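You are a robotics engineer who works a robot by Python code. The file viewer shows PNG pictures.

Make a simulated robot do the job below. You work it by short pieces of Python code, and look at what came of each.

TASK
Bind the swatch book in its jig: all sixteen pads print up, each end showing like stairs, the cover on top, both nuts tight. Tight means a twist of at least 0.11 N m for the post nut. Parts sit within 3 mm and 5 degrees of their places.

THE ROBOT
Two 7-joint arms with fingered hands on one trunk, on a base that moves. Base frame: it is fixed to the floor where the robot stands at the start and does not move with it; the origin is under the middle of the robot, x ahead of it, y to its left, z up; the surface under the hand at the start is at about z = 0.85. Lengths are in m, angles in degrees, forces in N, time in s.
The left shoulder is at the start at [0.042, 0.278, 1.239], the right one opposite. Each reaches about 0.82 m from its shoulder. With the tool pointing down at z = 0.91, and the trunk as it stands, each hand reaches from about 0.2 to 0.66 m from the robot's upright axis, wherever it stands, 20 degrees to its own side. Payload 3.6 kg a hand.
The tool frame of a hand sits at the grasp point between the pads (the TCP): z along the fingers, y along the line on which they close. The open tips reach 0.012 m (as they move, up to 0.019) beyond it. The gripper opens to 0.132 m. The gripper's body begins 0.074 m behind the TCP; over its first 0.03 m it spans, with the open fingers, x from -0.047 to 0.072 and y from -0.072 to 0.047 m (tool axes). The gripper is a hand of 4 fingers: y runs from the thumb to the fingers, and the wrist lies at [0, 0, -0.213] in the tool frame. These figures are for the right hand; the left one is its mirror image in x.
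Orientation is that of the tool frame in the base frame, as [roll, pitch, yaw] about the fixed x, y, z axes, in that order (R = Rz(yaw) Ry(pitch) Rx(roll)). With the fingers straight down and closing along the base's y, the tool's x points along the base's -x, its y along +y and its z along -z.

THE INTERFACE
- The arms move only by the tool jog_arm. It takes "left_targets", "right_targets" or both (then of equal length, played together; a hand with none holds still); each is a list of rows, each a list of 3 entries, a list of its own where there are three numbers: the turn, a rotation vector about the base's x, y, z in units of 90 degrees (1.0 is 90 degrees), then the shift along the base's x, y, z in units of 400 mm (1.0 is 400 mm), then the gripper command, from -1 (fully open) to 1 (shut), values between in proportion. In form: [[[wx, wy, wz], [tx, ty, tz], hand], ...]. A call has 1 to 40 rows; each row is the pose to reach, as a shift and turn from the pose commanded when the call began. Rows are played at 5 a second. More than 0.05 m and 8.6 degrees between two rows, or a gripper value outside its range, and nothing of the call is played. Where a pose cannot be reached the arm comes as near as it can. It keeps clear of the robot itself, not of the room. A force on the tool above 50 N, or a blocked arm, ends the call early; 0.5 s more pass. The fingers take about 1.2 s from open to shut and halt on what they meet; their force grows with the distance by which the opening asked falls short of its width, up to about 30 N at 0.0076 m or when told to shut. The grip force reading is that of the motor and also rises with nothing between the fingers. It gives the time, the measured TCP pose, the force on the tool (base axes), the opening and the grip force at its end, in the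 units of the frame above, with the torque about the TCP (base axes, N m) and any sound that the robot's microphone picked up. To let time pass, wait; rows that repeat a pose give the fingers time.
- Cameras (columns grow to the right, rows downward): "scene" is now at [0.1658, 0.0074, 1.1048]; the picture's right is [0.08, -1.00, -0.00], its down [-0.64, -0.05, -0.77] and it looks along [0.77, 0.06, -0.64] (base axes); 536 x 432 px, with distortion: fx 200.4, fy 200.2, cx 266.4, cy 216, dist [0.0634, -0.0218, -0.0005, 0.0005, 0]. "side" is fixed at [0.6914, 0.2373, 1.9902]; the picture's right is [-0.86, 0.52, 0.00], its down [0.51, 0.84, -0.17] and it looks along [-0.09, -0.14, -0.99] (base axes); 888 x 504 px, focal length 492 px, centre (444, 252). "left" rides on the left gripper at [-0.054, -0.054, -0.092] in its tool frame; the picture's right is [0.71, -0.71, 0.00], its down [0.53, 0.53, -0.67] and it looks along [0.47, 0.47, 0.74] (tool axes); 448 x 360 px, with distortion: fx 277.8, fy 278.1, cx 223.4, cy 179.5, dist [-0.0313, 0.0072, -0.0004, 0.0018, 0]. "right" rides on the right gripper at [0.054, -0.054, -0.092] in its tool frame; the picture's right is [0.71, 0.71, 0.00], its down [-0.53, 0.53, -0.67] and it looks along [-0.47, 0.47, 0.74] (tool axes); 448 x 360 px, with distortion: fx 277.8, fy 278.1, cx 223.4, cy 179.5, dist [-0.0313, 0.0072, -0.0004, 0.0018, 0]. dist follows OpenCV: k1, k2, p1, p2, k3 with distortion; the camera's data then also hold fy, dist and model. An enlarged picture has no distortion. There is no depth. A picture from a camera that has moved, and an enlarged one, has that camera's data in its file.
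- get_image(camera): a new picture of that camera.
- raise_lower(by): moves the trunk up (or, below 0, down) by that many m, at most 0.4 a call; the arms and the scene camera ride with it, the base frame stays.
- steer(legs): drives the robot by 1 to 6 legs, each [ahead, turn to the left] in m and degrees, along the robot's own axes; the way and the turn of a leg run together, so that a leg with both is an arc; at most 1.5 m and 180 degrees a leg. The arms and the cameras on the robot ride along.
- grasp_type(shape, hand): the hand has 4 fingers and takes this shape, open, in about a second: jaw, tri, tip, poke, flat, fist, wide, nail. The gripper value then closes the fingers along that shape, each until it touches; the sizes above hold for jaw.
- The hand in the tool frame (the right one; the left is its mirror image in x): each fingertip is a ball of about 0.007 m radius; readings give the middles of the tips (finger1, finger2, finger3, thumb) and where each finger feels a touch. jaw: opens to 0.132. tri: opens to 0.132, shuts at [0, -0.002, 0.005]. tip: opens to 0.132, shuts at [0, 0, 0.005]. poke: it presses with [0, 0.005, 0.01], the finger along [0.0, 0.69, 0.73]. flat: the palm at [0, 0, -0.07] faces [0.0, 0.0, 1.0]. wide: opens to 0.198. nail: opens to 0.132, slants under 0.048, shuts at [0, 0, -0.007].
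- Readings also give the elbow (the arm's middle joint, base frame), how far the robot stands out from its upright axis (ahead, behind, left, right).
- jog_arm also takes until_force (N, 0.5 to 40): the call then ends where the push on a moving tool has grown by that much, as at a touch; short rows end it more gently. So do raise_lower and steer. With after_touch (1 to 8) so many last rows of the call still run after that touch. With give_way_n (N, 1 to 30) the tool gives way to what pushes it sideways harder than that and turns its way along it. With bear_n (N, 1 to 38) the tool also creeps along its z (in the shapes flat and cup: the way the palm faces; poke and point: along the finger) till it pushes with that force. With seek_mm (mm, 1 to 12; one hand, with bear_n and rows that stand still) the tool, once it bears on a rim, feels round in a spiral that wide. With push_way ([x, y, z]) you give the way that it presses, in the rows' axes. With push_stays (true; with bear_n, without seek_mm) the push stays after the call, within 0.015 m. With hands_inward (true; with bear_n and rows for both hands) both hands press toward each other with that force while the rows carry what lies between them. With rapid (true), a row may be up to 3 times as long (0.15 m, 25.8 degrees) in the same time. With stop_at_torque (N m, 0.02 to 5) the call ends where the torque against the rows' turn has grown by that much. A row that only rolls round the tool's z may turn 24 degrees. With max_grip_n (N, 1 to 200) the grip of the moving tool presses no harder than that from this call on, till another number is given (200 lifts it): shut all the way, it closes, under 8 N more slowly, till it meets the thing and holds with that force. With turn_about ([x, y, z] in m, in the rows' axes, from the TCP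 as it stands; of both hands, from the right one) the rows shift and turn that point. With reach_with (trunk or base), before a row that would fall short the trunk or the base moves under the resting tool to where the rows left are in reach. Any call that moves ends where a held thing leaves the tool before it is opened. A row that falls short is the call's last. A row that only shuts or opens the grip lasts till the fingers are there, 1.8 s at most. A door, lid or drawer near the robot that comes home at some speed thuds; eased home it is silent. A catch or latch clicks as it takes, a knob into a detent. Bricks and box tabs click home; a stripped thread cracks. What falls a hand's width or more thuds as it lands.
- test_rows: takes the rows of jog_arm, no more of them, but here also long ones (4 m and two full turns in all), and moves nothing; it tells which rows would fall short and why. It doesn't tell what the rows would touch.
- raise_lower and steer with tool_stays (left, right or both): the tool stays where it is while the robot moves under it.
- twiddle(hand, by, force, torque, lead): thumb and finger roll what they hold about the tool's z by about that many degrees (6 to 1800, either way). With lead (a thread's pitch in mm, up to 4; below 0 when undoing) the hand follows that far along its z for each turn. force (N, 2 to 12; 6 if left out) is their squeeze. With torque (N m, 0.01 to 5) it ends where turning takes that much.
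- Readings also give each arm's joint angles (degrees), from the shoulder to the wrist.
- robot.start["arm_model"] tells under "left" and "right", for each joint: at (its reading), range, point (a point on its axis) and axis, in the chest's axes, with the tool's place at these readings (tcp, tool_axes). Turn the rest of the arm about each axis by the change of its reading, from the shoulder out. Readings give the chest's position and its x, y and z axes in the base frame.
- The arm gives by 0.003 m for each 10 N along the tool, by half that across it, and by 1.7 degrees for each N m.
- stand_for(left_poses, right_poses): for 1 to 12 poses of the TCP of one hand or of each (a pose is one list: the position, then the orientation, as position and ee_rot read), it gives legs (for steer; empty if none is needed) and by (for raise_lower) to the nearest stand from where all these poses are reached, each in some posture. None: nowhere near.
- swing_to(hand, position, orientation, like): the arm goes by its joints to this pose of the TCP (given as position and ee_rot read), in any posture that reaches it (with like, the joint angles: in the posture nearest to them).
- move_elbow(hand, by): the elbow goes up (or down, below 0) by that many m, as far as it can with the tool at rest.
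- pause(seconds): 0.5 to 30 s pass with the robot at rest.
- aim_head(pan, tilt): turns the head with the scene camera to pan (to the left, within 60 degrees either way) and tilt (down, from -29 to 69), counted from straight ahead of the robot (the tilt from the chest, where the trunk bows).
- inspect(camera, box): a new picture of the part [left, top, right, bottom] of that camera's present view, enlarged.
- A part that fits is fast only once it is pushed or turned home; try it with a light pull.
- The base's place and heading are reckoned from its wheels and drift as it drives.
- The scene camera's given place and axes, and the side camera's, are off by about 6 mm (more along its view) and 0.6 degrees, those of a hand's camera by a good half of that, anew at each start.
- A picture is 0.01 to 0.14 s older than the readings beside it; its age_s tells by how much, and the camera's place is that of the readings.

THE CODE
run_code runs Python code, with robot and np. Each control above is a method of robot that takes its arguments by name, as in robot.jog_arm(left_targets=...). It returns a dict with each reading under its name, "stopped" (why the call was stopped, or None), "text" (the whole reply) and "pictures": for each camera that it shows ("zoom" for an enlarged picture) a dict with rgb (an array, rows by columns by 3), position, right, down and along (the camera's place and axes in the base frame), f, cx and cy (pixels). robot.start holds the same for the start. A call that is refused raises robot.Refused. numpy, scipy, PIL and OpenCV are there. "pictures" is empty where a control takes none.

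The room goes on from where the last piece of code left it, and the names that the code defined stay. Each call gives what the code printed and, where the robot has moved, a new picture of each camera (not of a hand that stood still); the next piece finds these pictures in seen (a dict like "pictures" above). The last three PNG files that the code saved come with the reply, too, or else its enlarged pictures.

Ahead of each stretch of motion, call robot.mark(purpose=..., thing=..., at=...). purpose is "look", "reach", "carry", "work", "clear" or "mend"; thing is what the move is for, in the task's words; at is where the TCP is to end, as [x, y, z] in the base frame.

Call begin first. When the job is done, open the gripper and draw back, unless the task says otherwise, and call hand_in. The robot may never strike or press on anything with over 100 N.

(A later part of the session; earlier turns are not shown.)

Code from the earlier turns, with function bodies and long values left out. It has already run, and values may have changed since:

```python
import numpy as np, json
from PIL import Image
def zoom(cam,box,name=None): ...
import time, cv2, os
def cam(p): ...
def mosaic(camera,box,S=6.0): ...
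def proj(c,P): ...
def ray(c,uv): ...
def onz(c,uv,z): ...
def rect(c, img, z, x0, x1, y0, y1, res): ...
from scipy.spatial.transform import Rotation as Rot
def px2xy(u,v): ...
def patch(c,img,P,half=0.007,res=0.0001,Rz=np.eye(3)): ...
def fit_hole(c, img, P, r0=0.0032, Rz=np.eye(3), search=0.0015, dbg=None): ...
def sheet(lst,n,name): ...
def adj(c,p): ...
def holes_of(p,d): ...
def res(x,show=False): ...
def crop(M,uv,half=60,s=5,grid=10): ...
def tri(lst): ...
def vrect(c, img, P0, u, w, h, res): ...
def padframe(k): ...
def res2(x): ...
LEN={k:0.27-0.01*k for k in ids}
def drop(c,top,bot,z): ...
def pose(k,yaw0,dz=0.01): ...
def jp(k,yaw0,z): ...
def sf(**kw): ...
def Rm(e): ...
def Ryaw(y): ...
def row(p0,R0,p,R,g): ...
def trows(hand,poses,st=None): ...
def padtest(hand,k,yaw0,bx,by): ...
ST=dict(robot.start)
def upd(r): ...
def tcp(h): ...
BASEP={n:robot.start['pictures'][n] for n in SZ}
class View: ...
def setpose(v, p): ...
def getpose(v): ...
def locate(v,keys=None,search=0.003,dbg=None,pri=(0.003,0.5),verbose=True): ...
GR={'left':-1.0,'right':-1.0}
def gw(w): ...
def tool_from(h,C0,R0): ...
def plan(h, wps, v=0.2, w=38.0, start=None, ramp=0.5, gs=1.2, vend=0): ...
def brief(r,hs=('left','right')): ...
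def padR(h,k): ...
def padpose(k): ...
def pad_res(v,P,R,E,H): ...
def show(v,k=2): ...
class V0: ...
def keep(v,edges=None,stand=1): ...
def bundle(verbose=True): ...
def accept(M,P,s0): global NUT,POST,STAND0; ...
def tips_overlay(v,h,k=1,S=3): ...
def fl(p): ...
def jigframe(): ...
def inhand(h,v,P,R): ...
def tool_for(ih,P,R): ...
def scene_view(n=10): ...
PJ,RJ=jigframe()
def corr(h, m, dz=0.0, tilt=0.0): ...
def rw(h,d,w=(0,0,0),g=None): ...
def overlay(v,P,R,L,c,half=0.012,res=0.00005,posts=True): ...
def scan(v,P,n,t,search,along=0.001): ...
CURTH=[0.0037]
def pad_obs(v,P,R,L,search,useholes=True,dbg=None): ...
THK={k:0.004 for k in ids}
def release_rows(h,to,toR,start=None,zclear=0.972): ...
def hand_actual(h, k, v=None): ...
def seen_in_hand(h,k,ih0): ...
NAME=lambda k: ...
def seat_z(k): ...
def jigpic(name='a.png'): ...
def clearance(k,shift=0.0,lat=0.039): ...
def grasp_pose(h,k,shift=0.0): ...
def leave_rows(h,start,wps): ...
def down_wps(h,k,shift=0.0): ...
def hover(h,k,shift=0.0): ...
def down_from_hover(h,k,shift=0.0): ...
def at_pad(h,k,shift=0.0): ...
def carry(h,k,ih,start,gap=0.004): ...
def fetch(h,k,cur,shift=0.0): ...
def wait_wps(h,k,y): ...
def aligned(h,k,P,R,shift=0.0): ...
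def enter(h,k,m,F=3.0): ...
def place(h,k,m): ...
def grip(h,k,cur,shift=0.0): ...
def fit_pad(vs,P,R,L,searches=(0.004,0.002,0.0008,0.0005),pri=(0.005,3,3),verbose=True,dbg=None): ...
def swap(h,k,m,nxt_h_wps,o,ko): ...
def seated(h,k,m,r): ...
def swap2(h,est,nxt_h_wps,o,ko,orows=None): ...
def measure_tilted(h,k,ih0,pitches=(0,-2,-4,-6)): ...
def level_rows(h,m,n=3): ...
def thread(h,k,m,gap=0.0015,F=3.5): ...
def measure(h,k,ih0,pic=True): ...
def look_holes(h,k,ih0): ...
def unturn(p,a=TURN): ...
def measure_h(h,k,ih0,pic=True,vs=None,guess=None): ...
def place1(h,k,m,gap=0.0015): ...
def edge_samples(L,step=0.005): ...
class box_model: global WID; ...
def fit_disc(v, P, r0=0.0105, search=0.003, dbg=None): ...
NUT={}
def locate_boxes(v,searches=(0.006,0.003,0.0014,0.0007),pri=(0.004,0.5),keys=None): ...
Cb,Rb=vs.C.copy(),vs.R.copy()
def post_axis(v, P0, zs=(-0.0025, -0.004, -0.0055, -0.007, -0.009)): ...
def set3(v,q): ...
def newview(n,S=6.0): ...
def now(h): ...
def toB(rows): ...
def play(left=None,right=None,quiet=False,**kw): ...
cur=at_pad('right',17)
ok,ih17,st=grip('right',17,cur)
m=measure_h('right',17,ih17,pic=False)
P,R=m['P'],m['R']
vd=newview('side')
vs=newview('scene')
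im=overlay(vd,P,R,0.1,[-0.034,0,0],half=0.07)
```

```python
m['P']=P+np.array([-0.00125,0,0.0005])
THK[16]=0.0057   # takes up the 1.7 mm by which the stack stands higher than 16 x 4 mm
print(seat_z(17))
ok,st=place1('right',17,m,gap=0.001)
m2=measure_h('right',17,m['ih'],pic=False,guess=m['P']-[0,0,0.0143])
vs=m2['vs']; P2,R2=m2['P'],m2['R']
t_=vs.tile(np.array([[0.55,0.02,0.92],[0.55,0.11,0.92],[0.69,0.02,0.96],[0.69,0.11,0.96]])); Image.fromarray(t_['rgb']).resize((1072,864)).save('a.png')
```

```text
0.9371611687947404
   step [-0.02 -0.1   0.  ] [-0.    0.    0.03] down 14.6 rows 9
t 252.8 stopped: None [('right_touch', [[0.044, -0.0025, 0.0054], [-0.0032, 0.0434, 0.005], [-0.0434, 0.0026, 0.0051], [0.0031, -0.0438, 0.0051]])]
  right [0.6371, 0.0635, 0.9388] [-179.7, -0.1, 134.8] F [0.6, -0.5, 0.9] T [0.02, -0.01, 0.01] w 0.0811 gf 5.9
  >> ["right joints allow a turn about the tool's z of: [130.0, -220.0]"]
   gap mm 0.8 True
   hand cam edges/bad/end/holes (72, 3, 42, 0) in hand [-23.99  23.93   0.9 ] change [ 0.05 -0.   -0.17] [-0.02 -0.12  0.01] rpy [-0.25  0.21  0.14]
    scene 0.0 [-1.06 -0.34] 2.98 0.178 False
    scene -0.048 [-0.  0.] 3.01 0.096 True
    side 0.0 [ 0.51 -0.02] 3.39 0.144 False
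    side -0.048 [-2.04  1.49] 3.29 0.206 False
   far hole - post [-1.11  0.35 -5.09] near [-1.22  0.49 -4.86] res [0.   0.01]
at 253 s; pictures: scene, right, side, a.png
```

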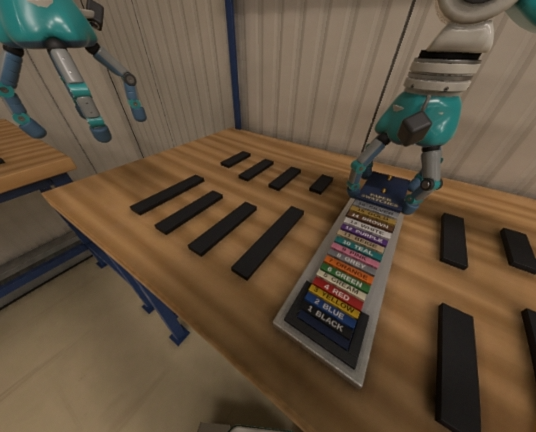

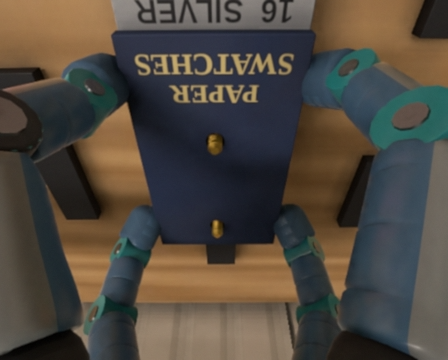

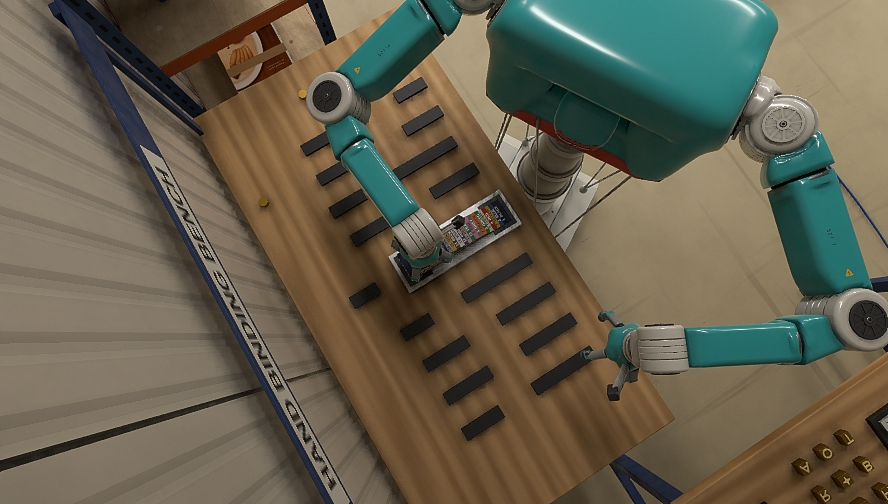

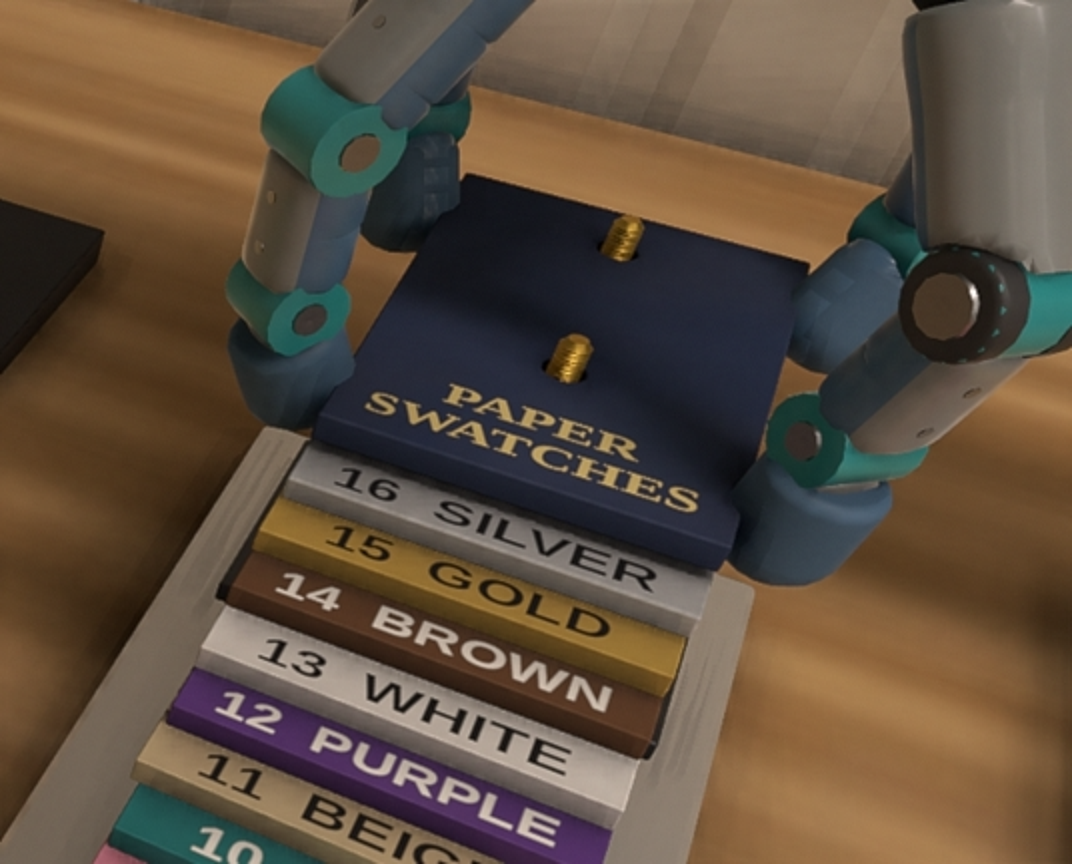

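```python
vs=newview('scene'); vd=newview('side')
def nray(v,uv):
    p=BASEP[v.name]; K=np.array([[p['f'],0,p['cx']],[0,p.get('fy',p['f']),p['cy']],[0,0,1]])
    n=cv2.undistortPoints(np.array([[uv]],float),K,np.array(p.get('dist',[0]*5),float))[0,0]
    d=np.r_[n,1]@v.R; return d/np.linalg.norm(d)
for a,b in(((200,408),(364,150)),((20,462),(395,40))):
    d1=nray(vd,a); d2=nray(vs,b)
    t=np.linalg.solve(np.c_[d1[:2],-d2[:2]],(vs.C-vd.C)[:2]); print('seam',vd.C+t[0]*d1)
for uv in((203,112),(388,503)):
    d=nray(vd,uv); print('table edge',vd.C+d*(0.852-vd.C[2])/d[2])
print(NUT)
dbg=[]
print(fit_disc(vd,NUT['B'],dbg=dbg)[:2])
sheet(dbg,1,'a.png')
print({k:ST[k] for k in ST if k.startswith('right')})
```

```text
seam [0.97739163 0.16047577 1.38909899]
seam [0.94131839 0.17021624 1.68256683]
table edge [ 0.91340061 -0.53464161  0.852     ]
table edge [0.97710773 0.48026614 0.852     ]
{'A': array([ 0.6806214 , -0.44182757,  0.86454879]), 'B': array([ 0.89175171, -0.25026905,  0.86412911])}
(array([ 0.89175171, -0.25026905,  0.86412911]), np.float64(0.010499999999999999))
{'right_position': [0.6371, 0.0635, 0.9388], 'right_ee_rot': [-179.7, -0.1, 134.8], 'right_force': [0.6, -0.5, 0.9], 'right_wrist_torque': [0.02, -0.01, 0.01], 'right_grip_width': 0.0811, 'right_gripper_force': 5.9, 'right_shape': 'jaw', 'right_fingertips': [[0.0466, 0.0007, 0.0051], [-0.0005, 0.0465, 0.0045], [-0.0469, -0.0006, 0.0051], [0.0002, -0.048, 0.0052]], 'right_joint angles': [61.2, 39.8, -58.5, 97.8, 72.1, -95.3, 49.7], 'right_elbow': [0.6328, -0.2265, 1.1375], "right joints allow a turn about the tool's z of": [130.0, -220.0], 'right_mean force': [-0.15, 0.0, 0.03], 'right_touch': [[0.044, -0.0025, 0.0054], [-0.0032, 0.0434, 0.005], [-0.0434, 0.0026, 0.0051], [0.0031, -0.0438, 0.0051]]}
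at 253 s; pictures: a.png
```

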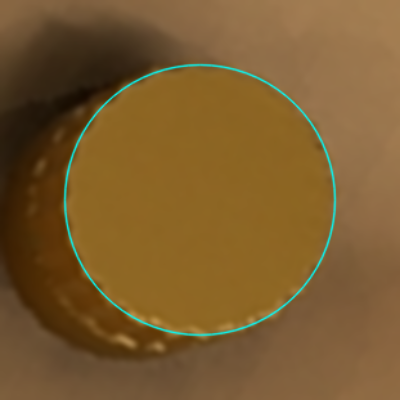

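```python
z1=zoom('side',[100,80,420,262]); Image.fromarray(z1['rgb']).resize((1332,756)).save('a.png')
z2=zoom('side',[120,300,440,482]); Image.fromarray(z2['rgb']).resize((1332,756)).save('b.png')
z3=zoom('scene',[200,0,536,270]); Image.fromarray(z3['rgb']).resize((1072,864)).save('c.png')
for z in (z1,z2,z3): print(z['rgb'].shape,z['f'],z['cx'],z['cy'])
```

```text
(504, 888, 3) 1362.2 953.5 476.3
(504, 888, 3) 1362.2 898.2 -132.9
(434, 536, 3) 319.9 104.9 346.9
at 253 s; pictures: a.png, b.png, c.png
```

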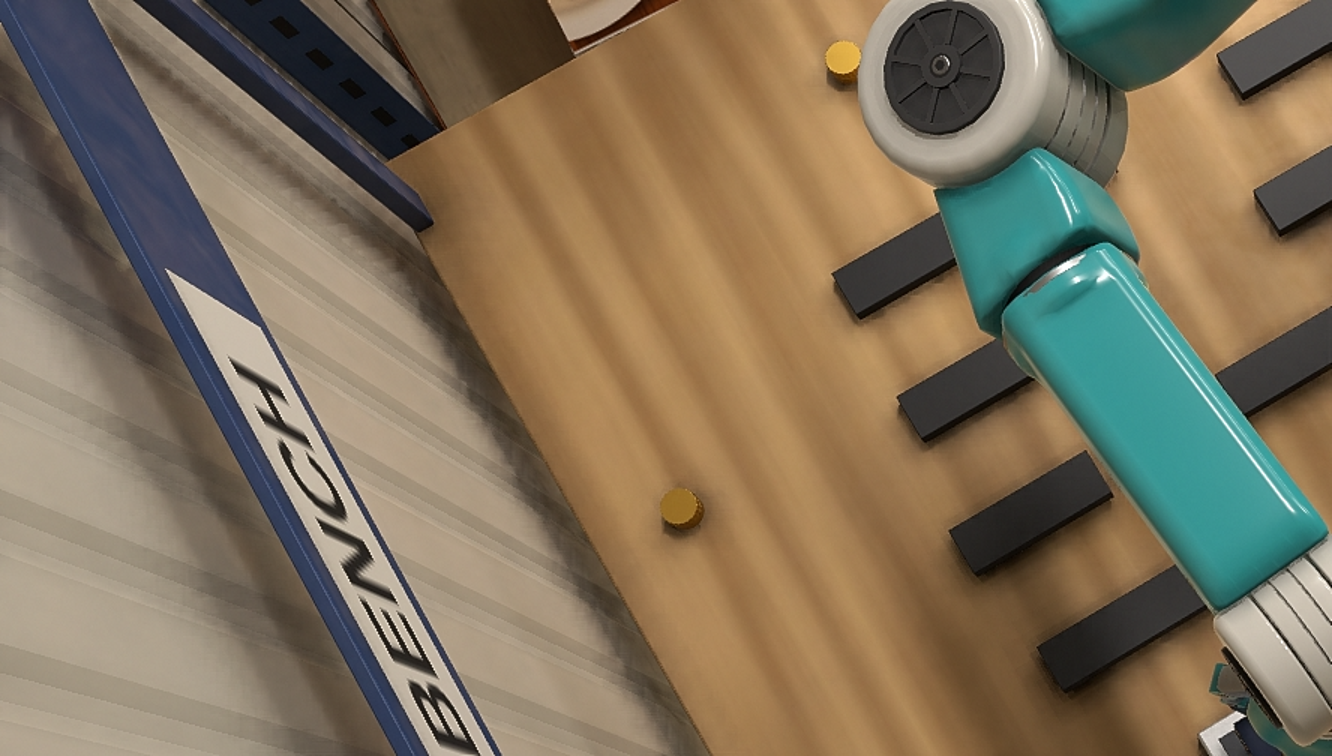

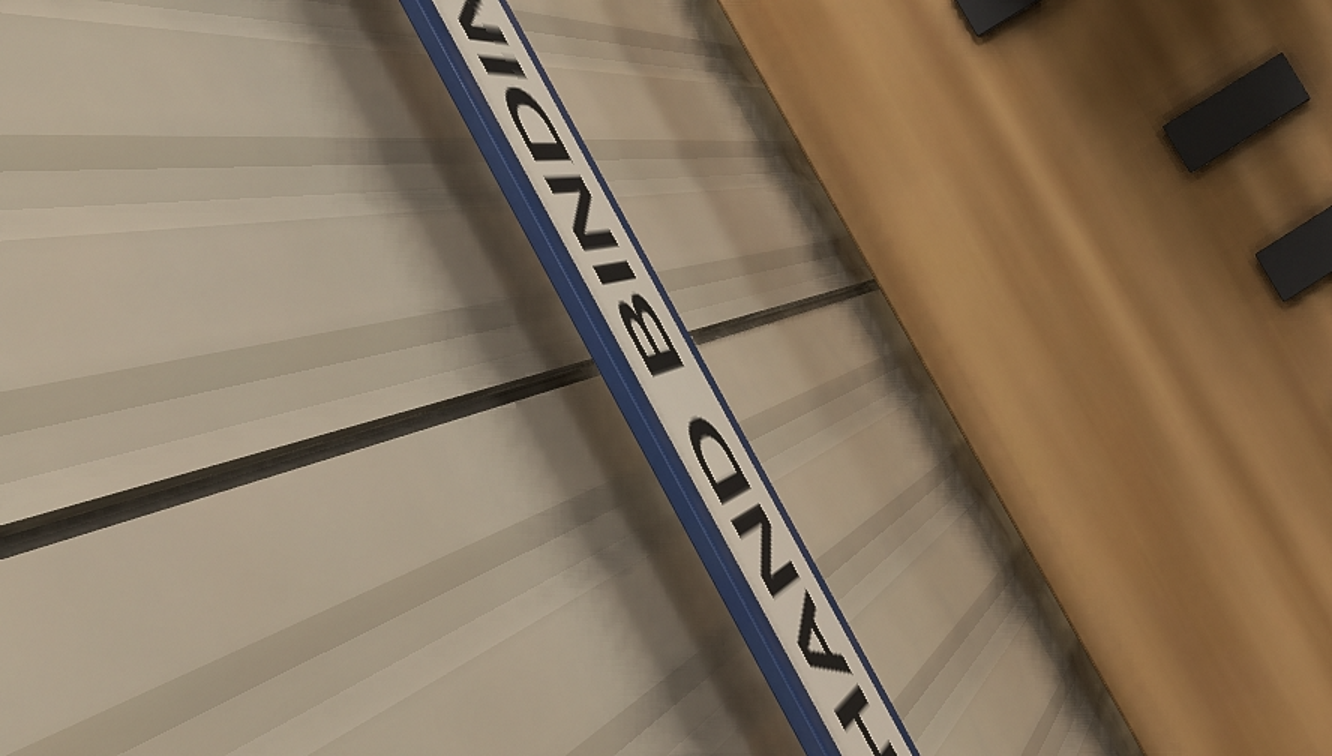

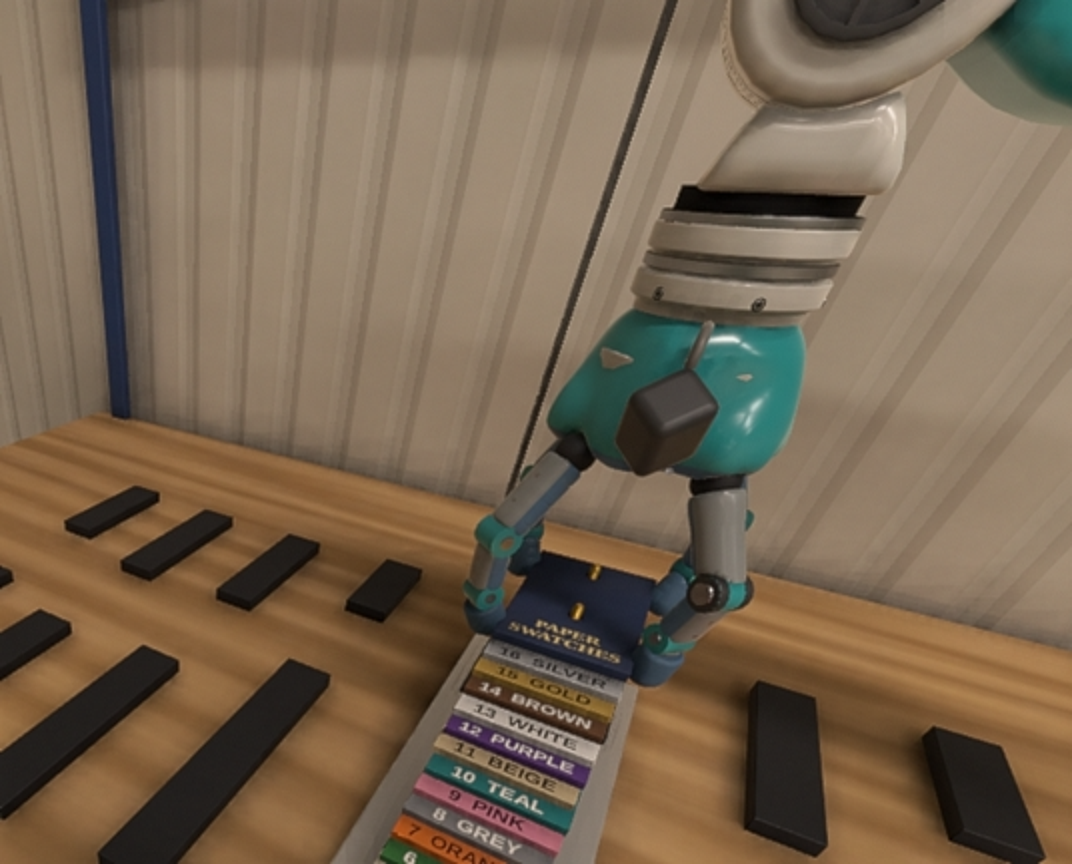

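```python
def zr(v,z,uv,s): return ray(v.c(z),np.array(uv)/s)
for uv in((432,262),(710,755)): d=zr(vd,z1,uv,1.5); print('edge',vd.C+d*(0.852-vd.C[2])/d[2])
for uv in((722,0),(876,283),(1143,755)): d=zr(vd,z2,uv,1.5); print('edge',vd.C+d*(0.852-vd.C[2])/d[2])
for a in((870,287),(590,367),(5,540)):
  for b in((516,480),(600,205),(668,10)):
    d1=zr(vd,z2,a,1.5); d2=zr(vs,z3,b,2.0)
    t=np.linalg.solve(np.c_[d1[:2],-d2[:2]],(vs.C-vd.C)[:2]); print('seam',(vd.C+t[0]*d1).round(3),(vs.C+t[1]*d2)[2].round(3))
for uv in((432,225),(420,232)): d=zr(vd,z1,uv,1.5); print('upright foot',vd.C+d*(0.852-vd.C[2])/d[2])
for uv in((500,755),(265,327),(408,755)):
    d=zr(vd,z1,uv,1.5); print('beam at x=0.925',vd.C+d*(0.925-vd.C[0])/d[0])
```

```text
edge [ 0.94831224 -0.46137932  0.852     ]
edge [ 0.94630993 -0.11778722  0.852     ]
edge [ 0.94313369 -0.01141248  0.852     ]
edge [0.94473166 0.16721275 0.852     ]
edge [0.94270153 0.45067782 0.852     ]
seam [0.972 0.161 0.751] 0.874
seam [0.96  0.164 0.803] 1.084
seam [0.966 0.163 0.777] 1.184
seam [0.969 0.161 1.21 ] 0.875
seam [0.957 0.164 1.243] 1.084
seam [0.963 0.162 1.227] 1.184
seam [0.97  0.161 1.543] 0.874
seam [0.958 0.164 1.562] 1.084
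seam [0.964 0.163 1.553] 1.184
upright foot [ 0.93797658 -0.48196148  0.852     ]
upright foot [ 0.94596834 -0.48172523  0.852     ]
beam at x=0.925 [ 0.925      -0.03718452  1.24022935]
beam at x=0.925 [ 0.925      -0.22994044  1.24491139]
beam at x=0.925 [ 0.925      -0.02283059  1.32261811]
at 253 s; pictures: none, as the robot has not moved
```

```python
zs_=[zoom('side',[120,300,440,482]),zoom('side',[150,150,370,275]),zoom('side',[200,300,360,391])]
zc_=[zoom('scene',[240,0,400,129]),zoom('scene',[420,60,536,200])]
def wallimg(v,z,x,ys,zz):
    Y,Z=np.meshgrid(ys,zz); W=np.stack([np.full_like(Y,x),Y,Z],-1); uv=proj(v.c(z),W).astype(np.float32)
    return cv2.remap(z['rgb'],uv[...,0],uv[...,1],cv2.INTER_LINEAR)
ys=np.arange(0.42,0.06,-0.00025)
def enh(a):
    a=a.astype(float).mean(-1); mk=a>0; lo,hi=np.percentile(a[mk],[8,99]); return np.repeat((np.clip((a-lo)/(hi-lo),0,1)*255).astype(np.uint8)[...,None],3,-1)
A=wallimg(vs,zc_[0],0.965,ys,np.arange(1.12,1.02,-0.0004)); B=wallimg(vd,zs_[0],0.965,ys,np.arange(1.12,1.02,-0.0004)); C=wallimg(vd,zs_[0],0.965,ys,np.arange(1.5,1.4,-0.0004))
Image.fromarray(np.vstack([enh(A),enh(B),enh(C)])).save('a.png')
```

```text
at 253 s; pictures: a.png
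```

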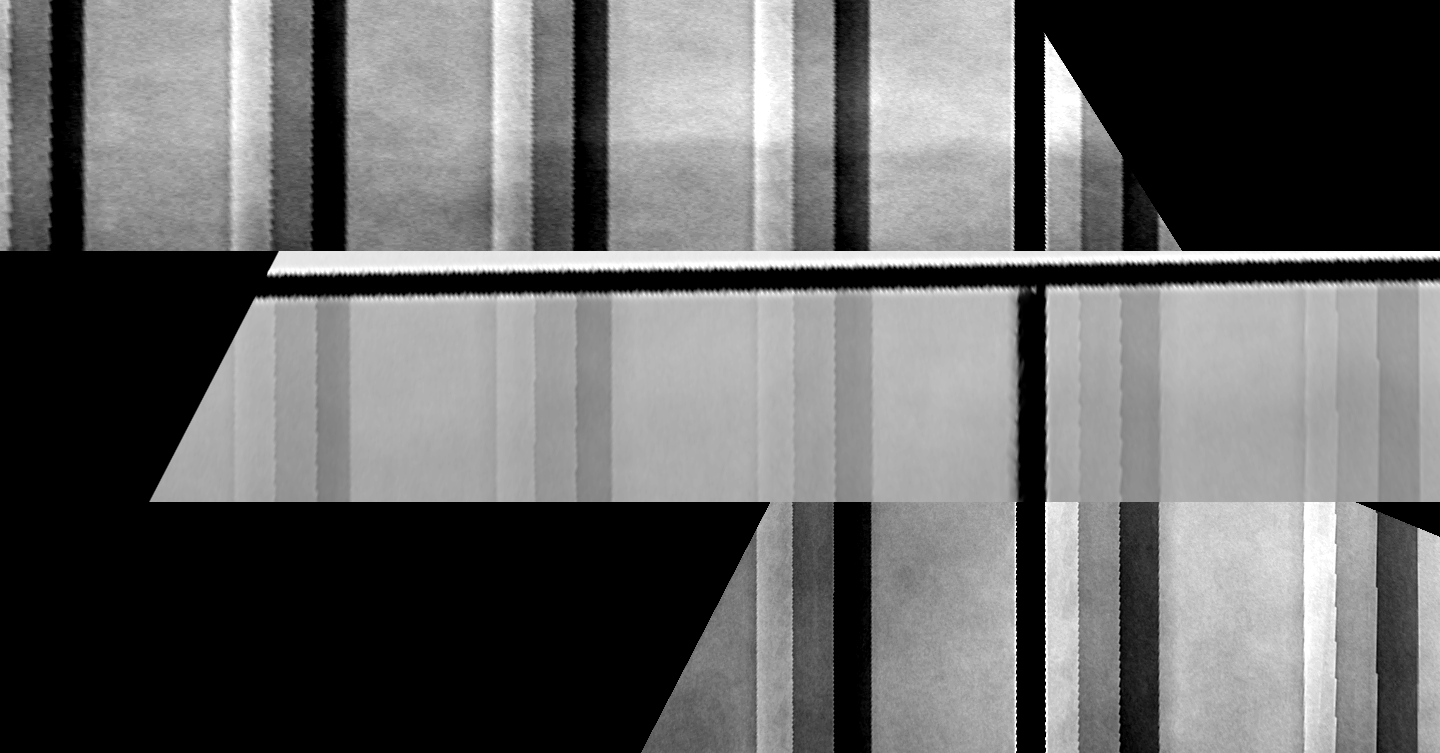

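```python
robot.mark(purpose='clear',thing='cover',at=fl(now('right')[0]))
r=upd(robot.grasp_type(shape='tip',hand='right')); GR['right']=-1.0
print(r['text'])
vs=newview('scene')
t_=vs.tile(np.array([[0.55,-0.04,0.92],[0.55,0.17,0.92],[0.69,-0.04,1.03],[0.69,0.17,1.03]])); Image.fromarray(t_['rgb']).resize((1072,864)).save('a.png')
```

```text
clock: 253.7
left_position: [0.4221, 0.4233, 1.0211]
left_ee_rot: [-179.6, 0.1, -105.0]
left_force: [-0.4, 0.0, 0.2]
left_wrist_torque: [-0.01, -0.05, 0.0]
left_grip_width: 0.0951
left_gripper_force: 0.0
left_shape: jaw
left_fingertips: [[-0.0551, -0.0006, 0.0057], [-0.0002, 0.0548, 0.004], [0.055, -0.0005, 0.0059], [0.0003, -0.0552, 0.0053]]
left_joint angles: [69.4, 61.5, -61.5, 106.6, -92.0, 91.8, 13.8]
left_elbow: [0.1492, 0.5371, 1.2255]
right_position: [0.6372, 0.0633, 0.9388]
right_ee_rot: [-179.7, -0.1, 134.8]
right_force: [-0.1, 0.6, 0.6]
right_wrist_torque: [-0.01, 0.01, 0.0]
right_grip_width: 0.1313
right_gripper_force: 0.1
right_shape: tip
right_fingertips: [[0.0911, 0.0, -0.0051], [0.0011, 0.0703, 0.0056], [-0.0895, 0.0003, -0.0054], [0.0005, -0.0708, 0.0057]]
right_joint angles: [61.2, 39.8, -58.5, 97.8, 72.1, -95.3, 49.7]
right_elbow: [0.6328, -0.2265, 1.1375]
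trunk travel left (down, up): [-0.5, 0.176]
robot x, y, heading: [0.1601, -0.0258, 29.7]
stands out: [0.555, 0.255, 0.557, 0.48]
chest position: [0.1631, -0.0211, 1.2241]
chest axes: [[0.8674, 0.4975, -0.0109], [-0.4975, 0.8674, 0.0], [0.0095, 0.0054, 0.9999]]
head pan, tilt: [4.7, 39.8]
at 254 s; pictures: scene, right, side, a.png
```

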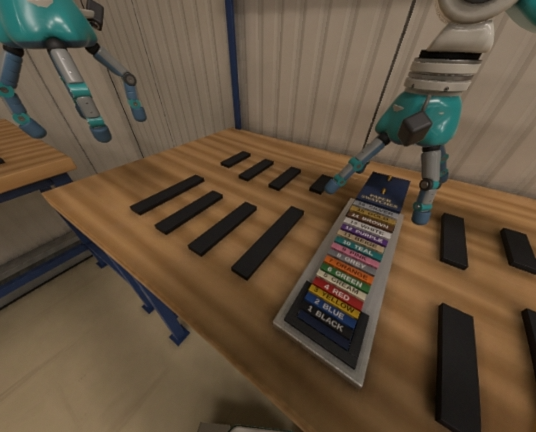

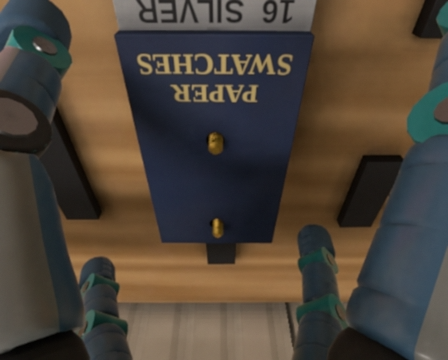

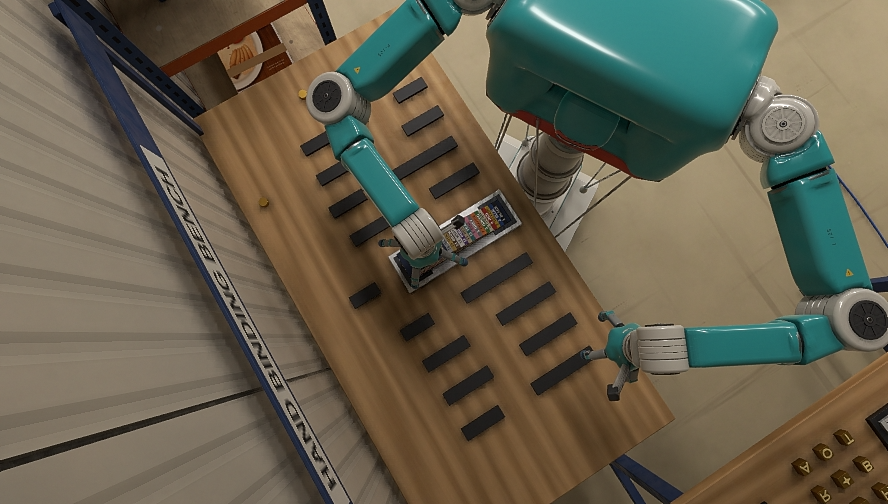

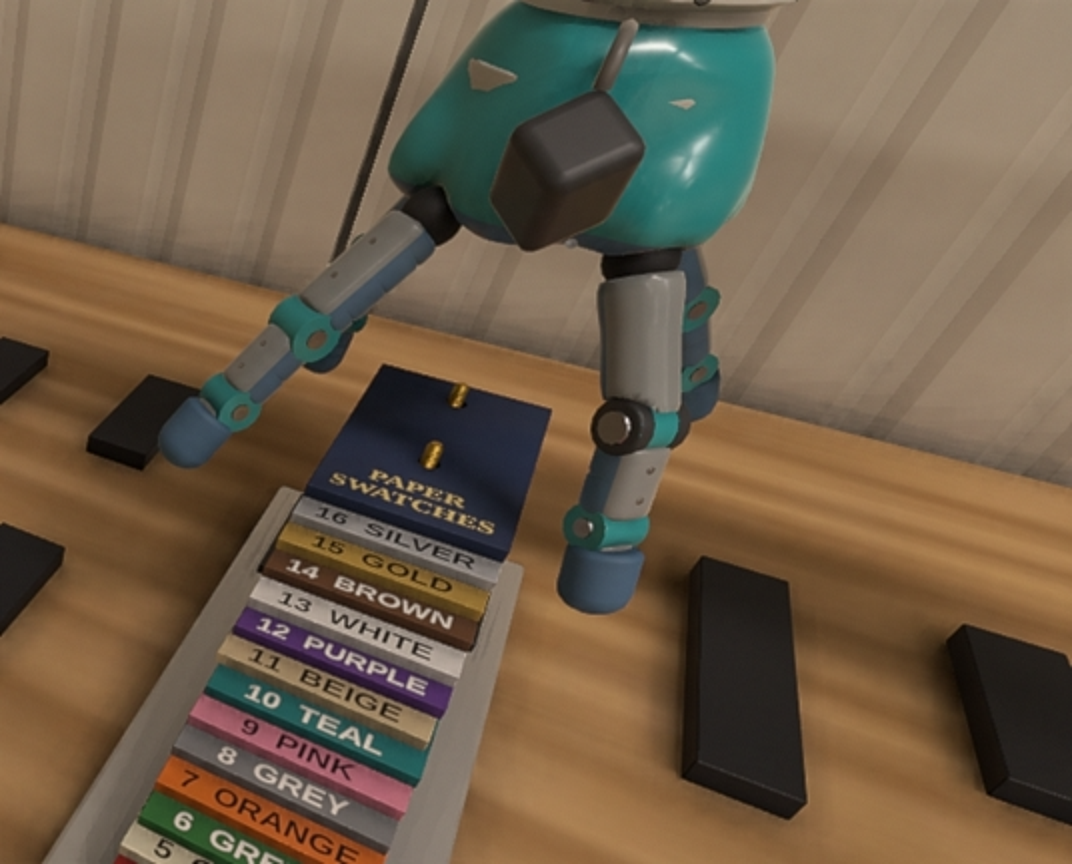

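```python
vs=newview('scene'); vd=newview('side'); vh=newview('right',4)
print('posts',post_axis(vs,POST['far'],zs=(-0.002,-0.003,-0.004,-0.005)),post_axis(vs,POST['near'],zs=(-0.002,-0.003,-0.004,-0.005)))
CURTH[0]=0.0047
Pc0=np.r_[POST['far'][:2],0.9373]
Pc,Rc=fit_pad([vs,vd],Pc0,RJ,0.1,searches=(0.0015,0.0008,0.0005),pri=(0.002,0.3,1))
Pch,Rch=fit_pad([vh],Pc0,RJ,0.1,pri=(0.003,0.5,1))
def postpic(v,Pp,half=0.012,nut=None):
    t=v.tile(Pp+np.array([[a,b,c] for a in(-half,half) for b in(-half,half) for c in(-half,half)])); cc=v.c(t)
    uv=proj(cc,Pp); s=560/(2*half*t['f']/((Pp-v.C)@v.R[2])); A=np.array([[s,0,280-s*uv[0]],[0,s,280-s*uv[1]]])
    im=cv2.warpAffine(t['rgb'],A,(560,560),flags=cv2.INTER_CUBIC); im=(255*(im/255.)**0.6).astype(np.uint8)
    def pl(W,col):
        q=proj(cc,W)*s+A[:,2]; cv2.polylines(im,[(q*16).astype(np.int32)],True,col,1,cv2.LINE_AA,4)
    th=np.linspace(0,2*np.pi,60); ci=np.stack([np.cos(th),np.sin(th),0*th],1)
    return im,pl,ci
L=[]
for v,off in((vs,np.zeros(3)),(vh,Pch-Pc)):
    for k in('far','near'):
        im,pl,ci=postpic(v,POST[k]+off-[0,0,0.004],0.009)
        pl(POST[k]+off+0.0015*ci,(255,0,255)); pl(POST[k]+off-[0,0,0.001]+0.0025*ci,(255,0,255))
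        c=Pc+off+(0 if k=='far' else -0.048)*Rc[:,0]; pl(c+0.00325*ci,(0,255,0)); L.append(im)
sheet(L,2,'a.png')
p0,R0=now('right'); print(p0)
NB=NUT['B']
wps=[(np.r_[p0[:2],0.985],None,None,0.02,0.15),(np.array([0.70,-0.06,0.985]),None,gw(0.06),0.05),(np.array([NB[0]-0.04,NB[1]+0.03,0.93]),Ryaw(110),gw(0.036),0.03),(NB+[0,0,0.035],None,None,0,0.1)]
rowsB=plan('right',wps); print(len(rowsB)); print(robot.test_rows(right_targets=toB(rowsB))['text'])
```

```text
posts [ 0.16 -0.11] [ 0.05 -0.12]
   scene edges 69 / 70 holes 0 / 0 med 0.2
   side edges 46 / 47 holes 0 / 0 med 0.21
   pad [670.67  64.45 937.31] rpy [-0.08 -0.08 -0.11] sd [0.07 0.04 0.04] [0.1  0.03 0.05]
   right edges 79 / 80 holes 0 / 0 med 0.29
   pad [668.96  63.72 936.7 ] rpy [-0.17 -0.17 -0.31] sd [0.01 0.02 0.02] [0.08 0.03 0.02]
[0.63443791 0.06418911 0.93909053]
17
every row is in reach
right fingertips at the last pose, as now bent (base frame): [[0.861, -0.167, 0.904], [0.959, -0.229, 0.893], [0.923, -0.337, 0.904], [0.825, -0.277, 0.892]]
at 254 s; pictures: scene, side, a.png
```

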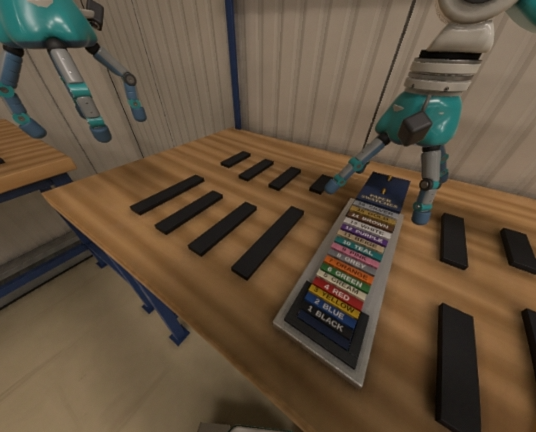

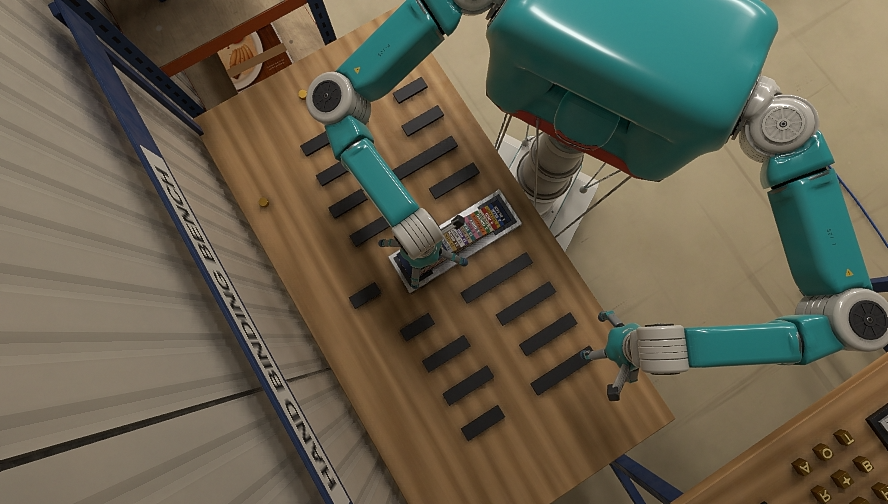

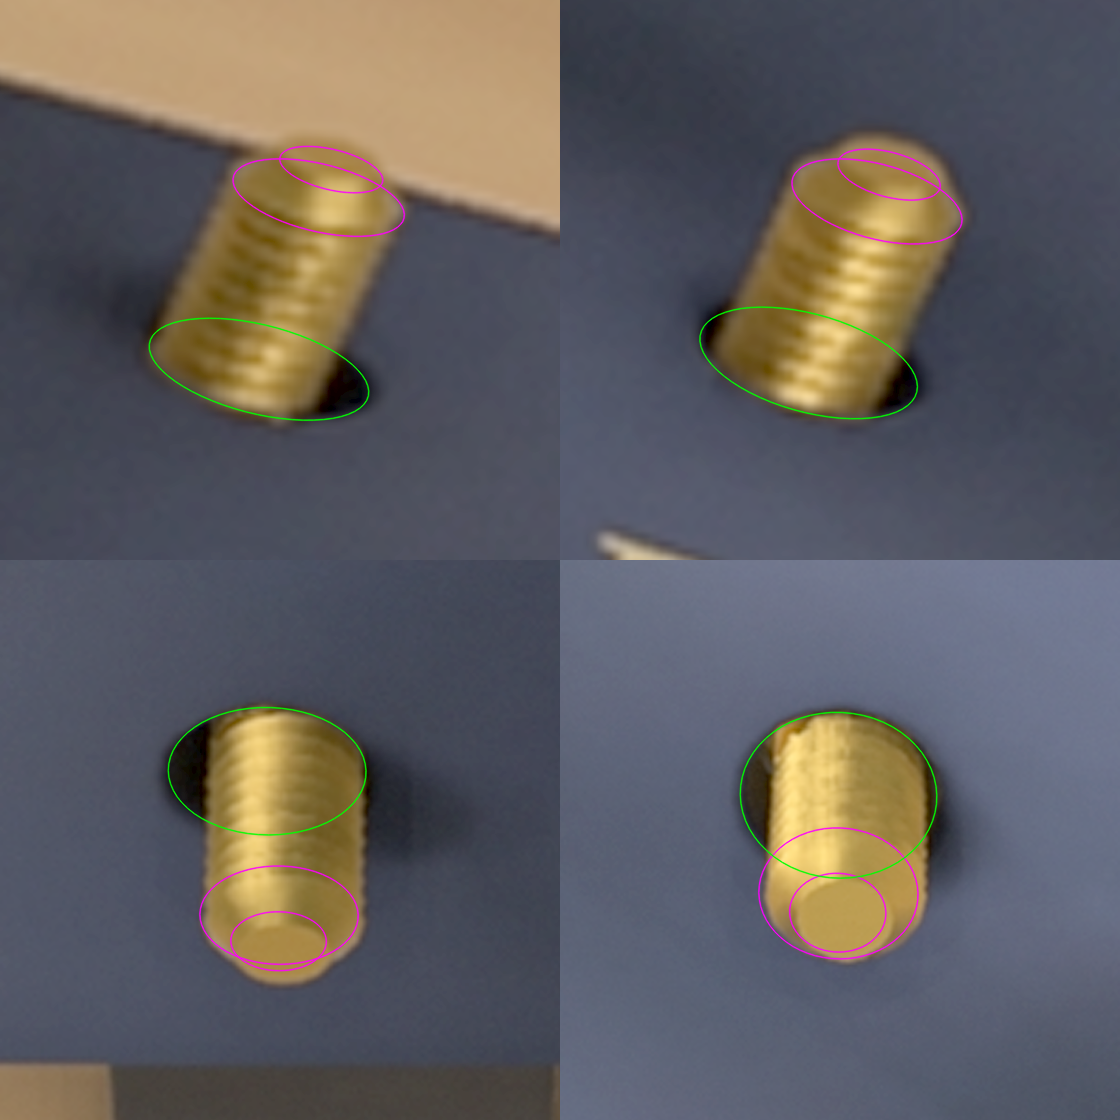

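```python
robot.mark(purpose='reach',thing='first post nut',at=fl(NB))
r=play(right=rowsB+[rowsB[-1]])
print(r['right_fingertips'],r['right_elbow'],r['right_joint angles'])
```

```text
t 257.7 stopped: None []
  right [0.8928, -0.2522, 0.8988] [179.9, 0.0, 110.1] F [-0.4, 0.4, -0.4] T [0.0, -0.01, -0.02] w 0.0363 gf 0.1
  >> ["right joints allow a turn about the tool's z of: [170.0, -170.0]"]
[[0.0923, -0.0001, -0.0063], [0.0, 0.0243, 0.0052], [-0.096, 0.0006, -0.009], [0.0007, -0.0252, 0.0052]] [0.6205, -0.3484, 1.157] [51.3, 61.1, -48.5, 49.7, 79.2, -82.0, 5.2]
at 258 s; pictures: scene, right, side
```

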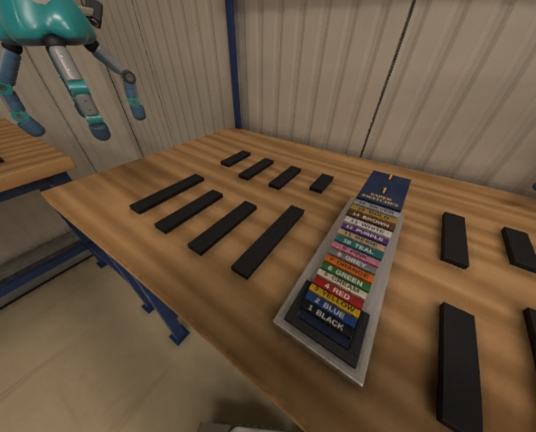

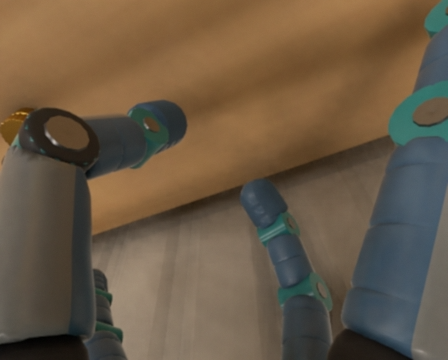

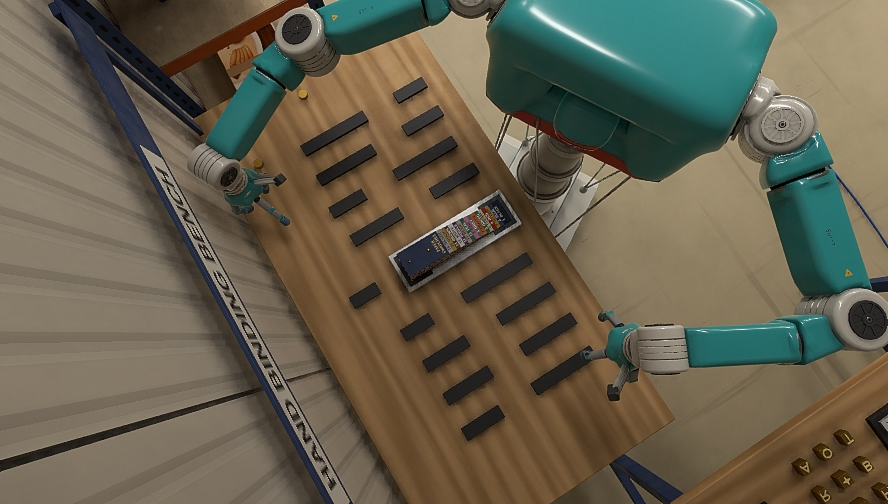

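```python
print(r['text'])
z1=zoom('side',[180,110,330,240]); Image.fromarray(z1['rgb']).resize((z1['rgb'].shape[1]*2,z1['rgb'].shape[0]*2)).save('a.png')
z2=zoom('right',[0,70,110,160]); Image.fromarray(z2['rgb']).resize((z2['rgb'].shape[1]*2,z2['rgb'].shape[0]*2)).save('b.png')
print(np.round([np.r_[np.array(r_[0])*90,p0*1e3+np.array(r_[1])*400,r_[2]] for r_ in rowsB],1))
```

```text
clock: 257.7
left_position: [0.422, 0.4233, 1.0211]
left_ee_rot: [-179.6, 0.1, -105.0]
left_force: [-0.3, 0.6, 0.6]
left_wrist_torque: [-0.01, 0.02, -0.01]
left_grip_width: 0.0951
left_gripper_force: 0.2
left_shape: jaw
left_fingertips: [[-0.0551, -0.0006, 0.0057], [-0.0002, 0.0548, 0.004], [0.055, -0.0005, 0.0059], [0.0003, -0.0552, 0.0053]]
left_joint angles: [69.6, 61.5, -61.4, 106.6, -91.8, 92.0, 13.8]
left_elbow: [0.1513, 0.5393, 1.2236]
right_position: [0.8928, -0.2522, 0.8988]
right_ee_rot: [179.9, 0.0, 110.1]
right_force: [-0.4, 0.4, -0.4]
right_wrist_torque: [0.0, -0.01, -0.02]
right_grip_width: 0.0363
right_gripper_force: 0.1
right_shape: tip
right_fingertips: [[0.0923, -0.0001, -0.0063], [0.0, 0.0243, 0.0052], [-0.096, 0.0006, -0.009], [0.0007, -0.0252, 0.0052]]
right_joint angles: [51.3, 61.1, -48.5, 49.7, 79.2, -82.0, 5.2]
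right_elbow: [0.6205, -0.3484, 1.157]
right joints allow a turn about the tool's z of: [170.0, -170.0]
trunk travel left (down, up): [-0.5, 0.176]
robot x, y, heading: [0.1601, -0.0258, 29.7]
stands out: [0.578, 0.26, 0.557, 0.668]
chest position: [0.1641, -0.0206, 1.2214]
chest axes: [[0.8673, 0.4976, -0.0112], [-0.4977, 0.8674, 0.0], [0.0098, 0.0056, 0.9999]]
head pan, tilt: [4.7, 39.8]
[[ 0.000e+00  0.000e+00  0.000e+00  6.344e+02  6.420e+01  9.447e+02
  -1.000e+00]
 [ 0.000e+00  0.000e+00  0.000e+00  6.344e+02  6.420e+01  9.616e+02
  -1.000e+00]
 [ 0.000e+00  0.000e+00  0.000e+00  6.408e+02  5.210e+01  9.844e+02
  -9.000e-01]
 [ 0.000e+00  0.000e+00  0.000e+00  6.547e+02  2.570e+01  9.850e+02
  -7.000e-01]
 [ 0.000e+00  0.000e+00  0.000e+00  6.687e+02 -7.000e-01  9.850e+02
  -4.000e-01]
 [ 0.000e+00 -0.000e+00 -1.000e-01  6.831e+02 -2.750e+01  9.848e+02
  -2.000e-01]
 [ 0.000e+00 -0.000e+00 -1.400e+00  7.032e+02 -5.880e+01  9.818e+02
   0.000e+00]
 [ 0.000e+00 -0.000e+00 -4.500e+00  7.271e+02 -8.840e+01  9.751e+02
   2.000e-01]
 [ 1.000e-01 -1.000e-01 -8.700e+00  7.528e+02 -1.157e+02  9.659e+02
   2.000e-01]
 [ 1.000e-01 -1.000e-01 -1.290e+01  7.786e+02 -1.430e+02  9.565e+02
   3.000e-01]
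 [ 1.000e-01 -2.000e-01 -1.720e+01  8.043e+02 -1.702e+02  9.472e+02
   3.000e-01]
 [ 1.000e-01 -2.000e-01 -2.140e+01  8.301e+02 -1.974e+02  9.378e+02
   4.000e-01]
 [ 2.000e-01 -3.000e-01 -2.430e+01  8.528e+02 -2.196e+02  9.273e+02
   4.000e-01]
 [ 2.000e-01 -3.000e-01 -2.500e+01  8.693e+02 -2.334e+02  9.164e+02
   5.000e-01]
 [ 2.000e-01 -3.000e-01 -2.500e+01  8.816e+02 -2.427e+02  9.069e+02
   5.000e-01]
 [ 2.000e-01 -3.000e-01 -2.500e+01  8.892e+02 -2.484e+02  9.011e+02
   5.000e-01]
 [ 2.000e-01 -3.000e-01 -2.500e+01  8.918e+02 -2.503e+02  8.991e+02
   5.000e-01]]
at 258 s; pictures: a.png, b.png
```

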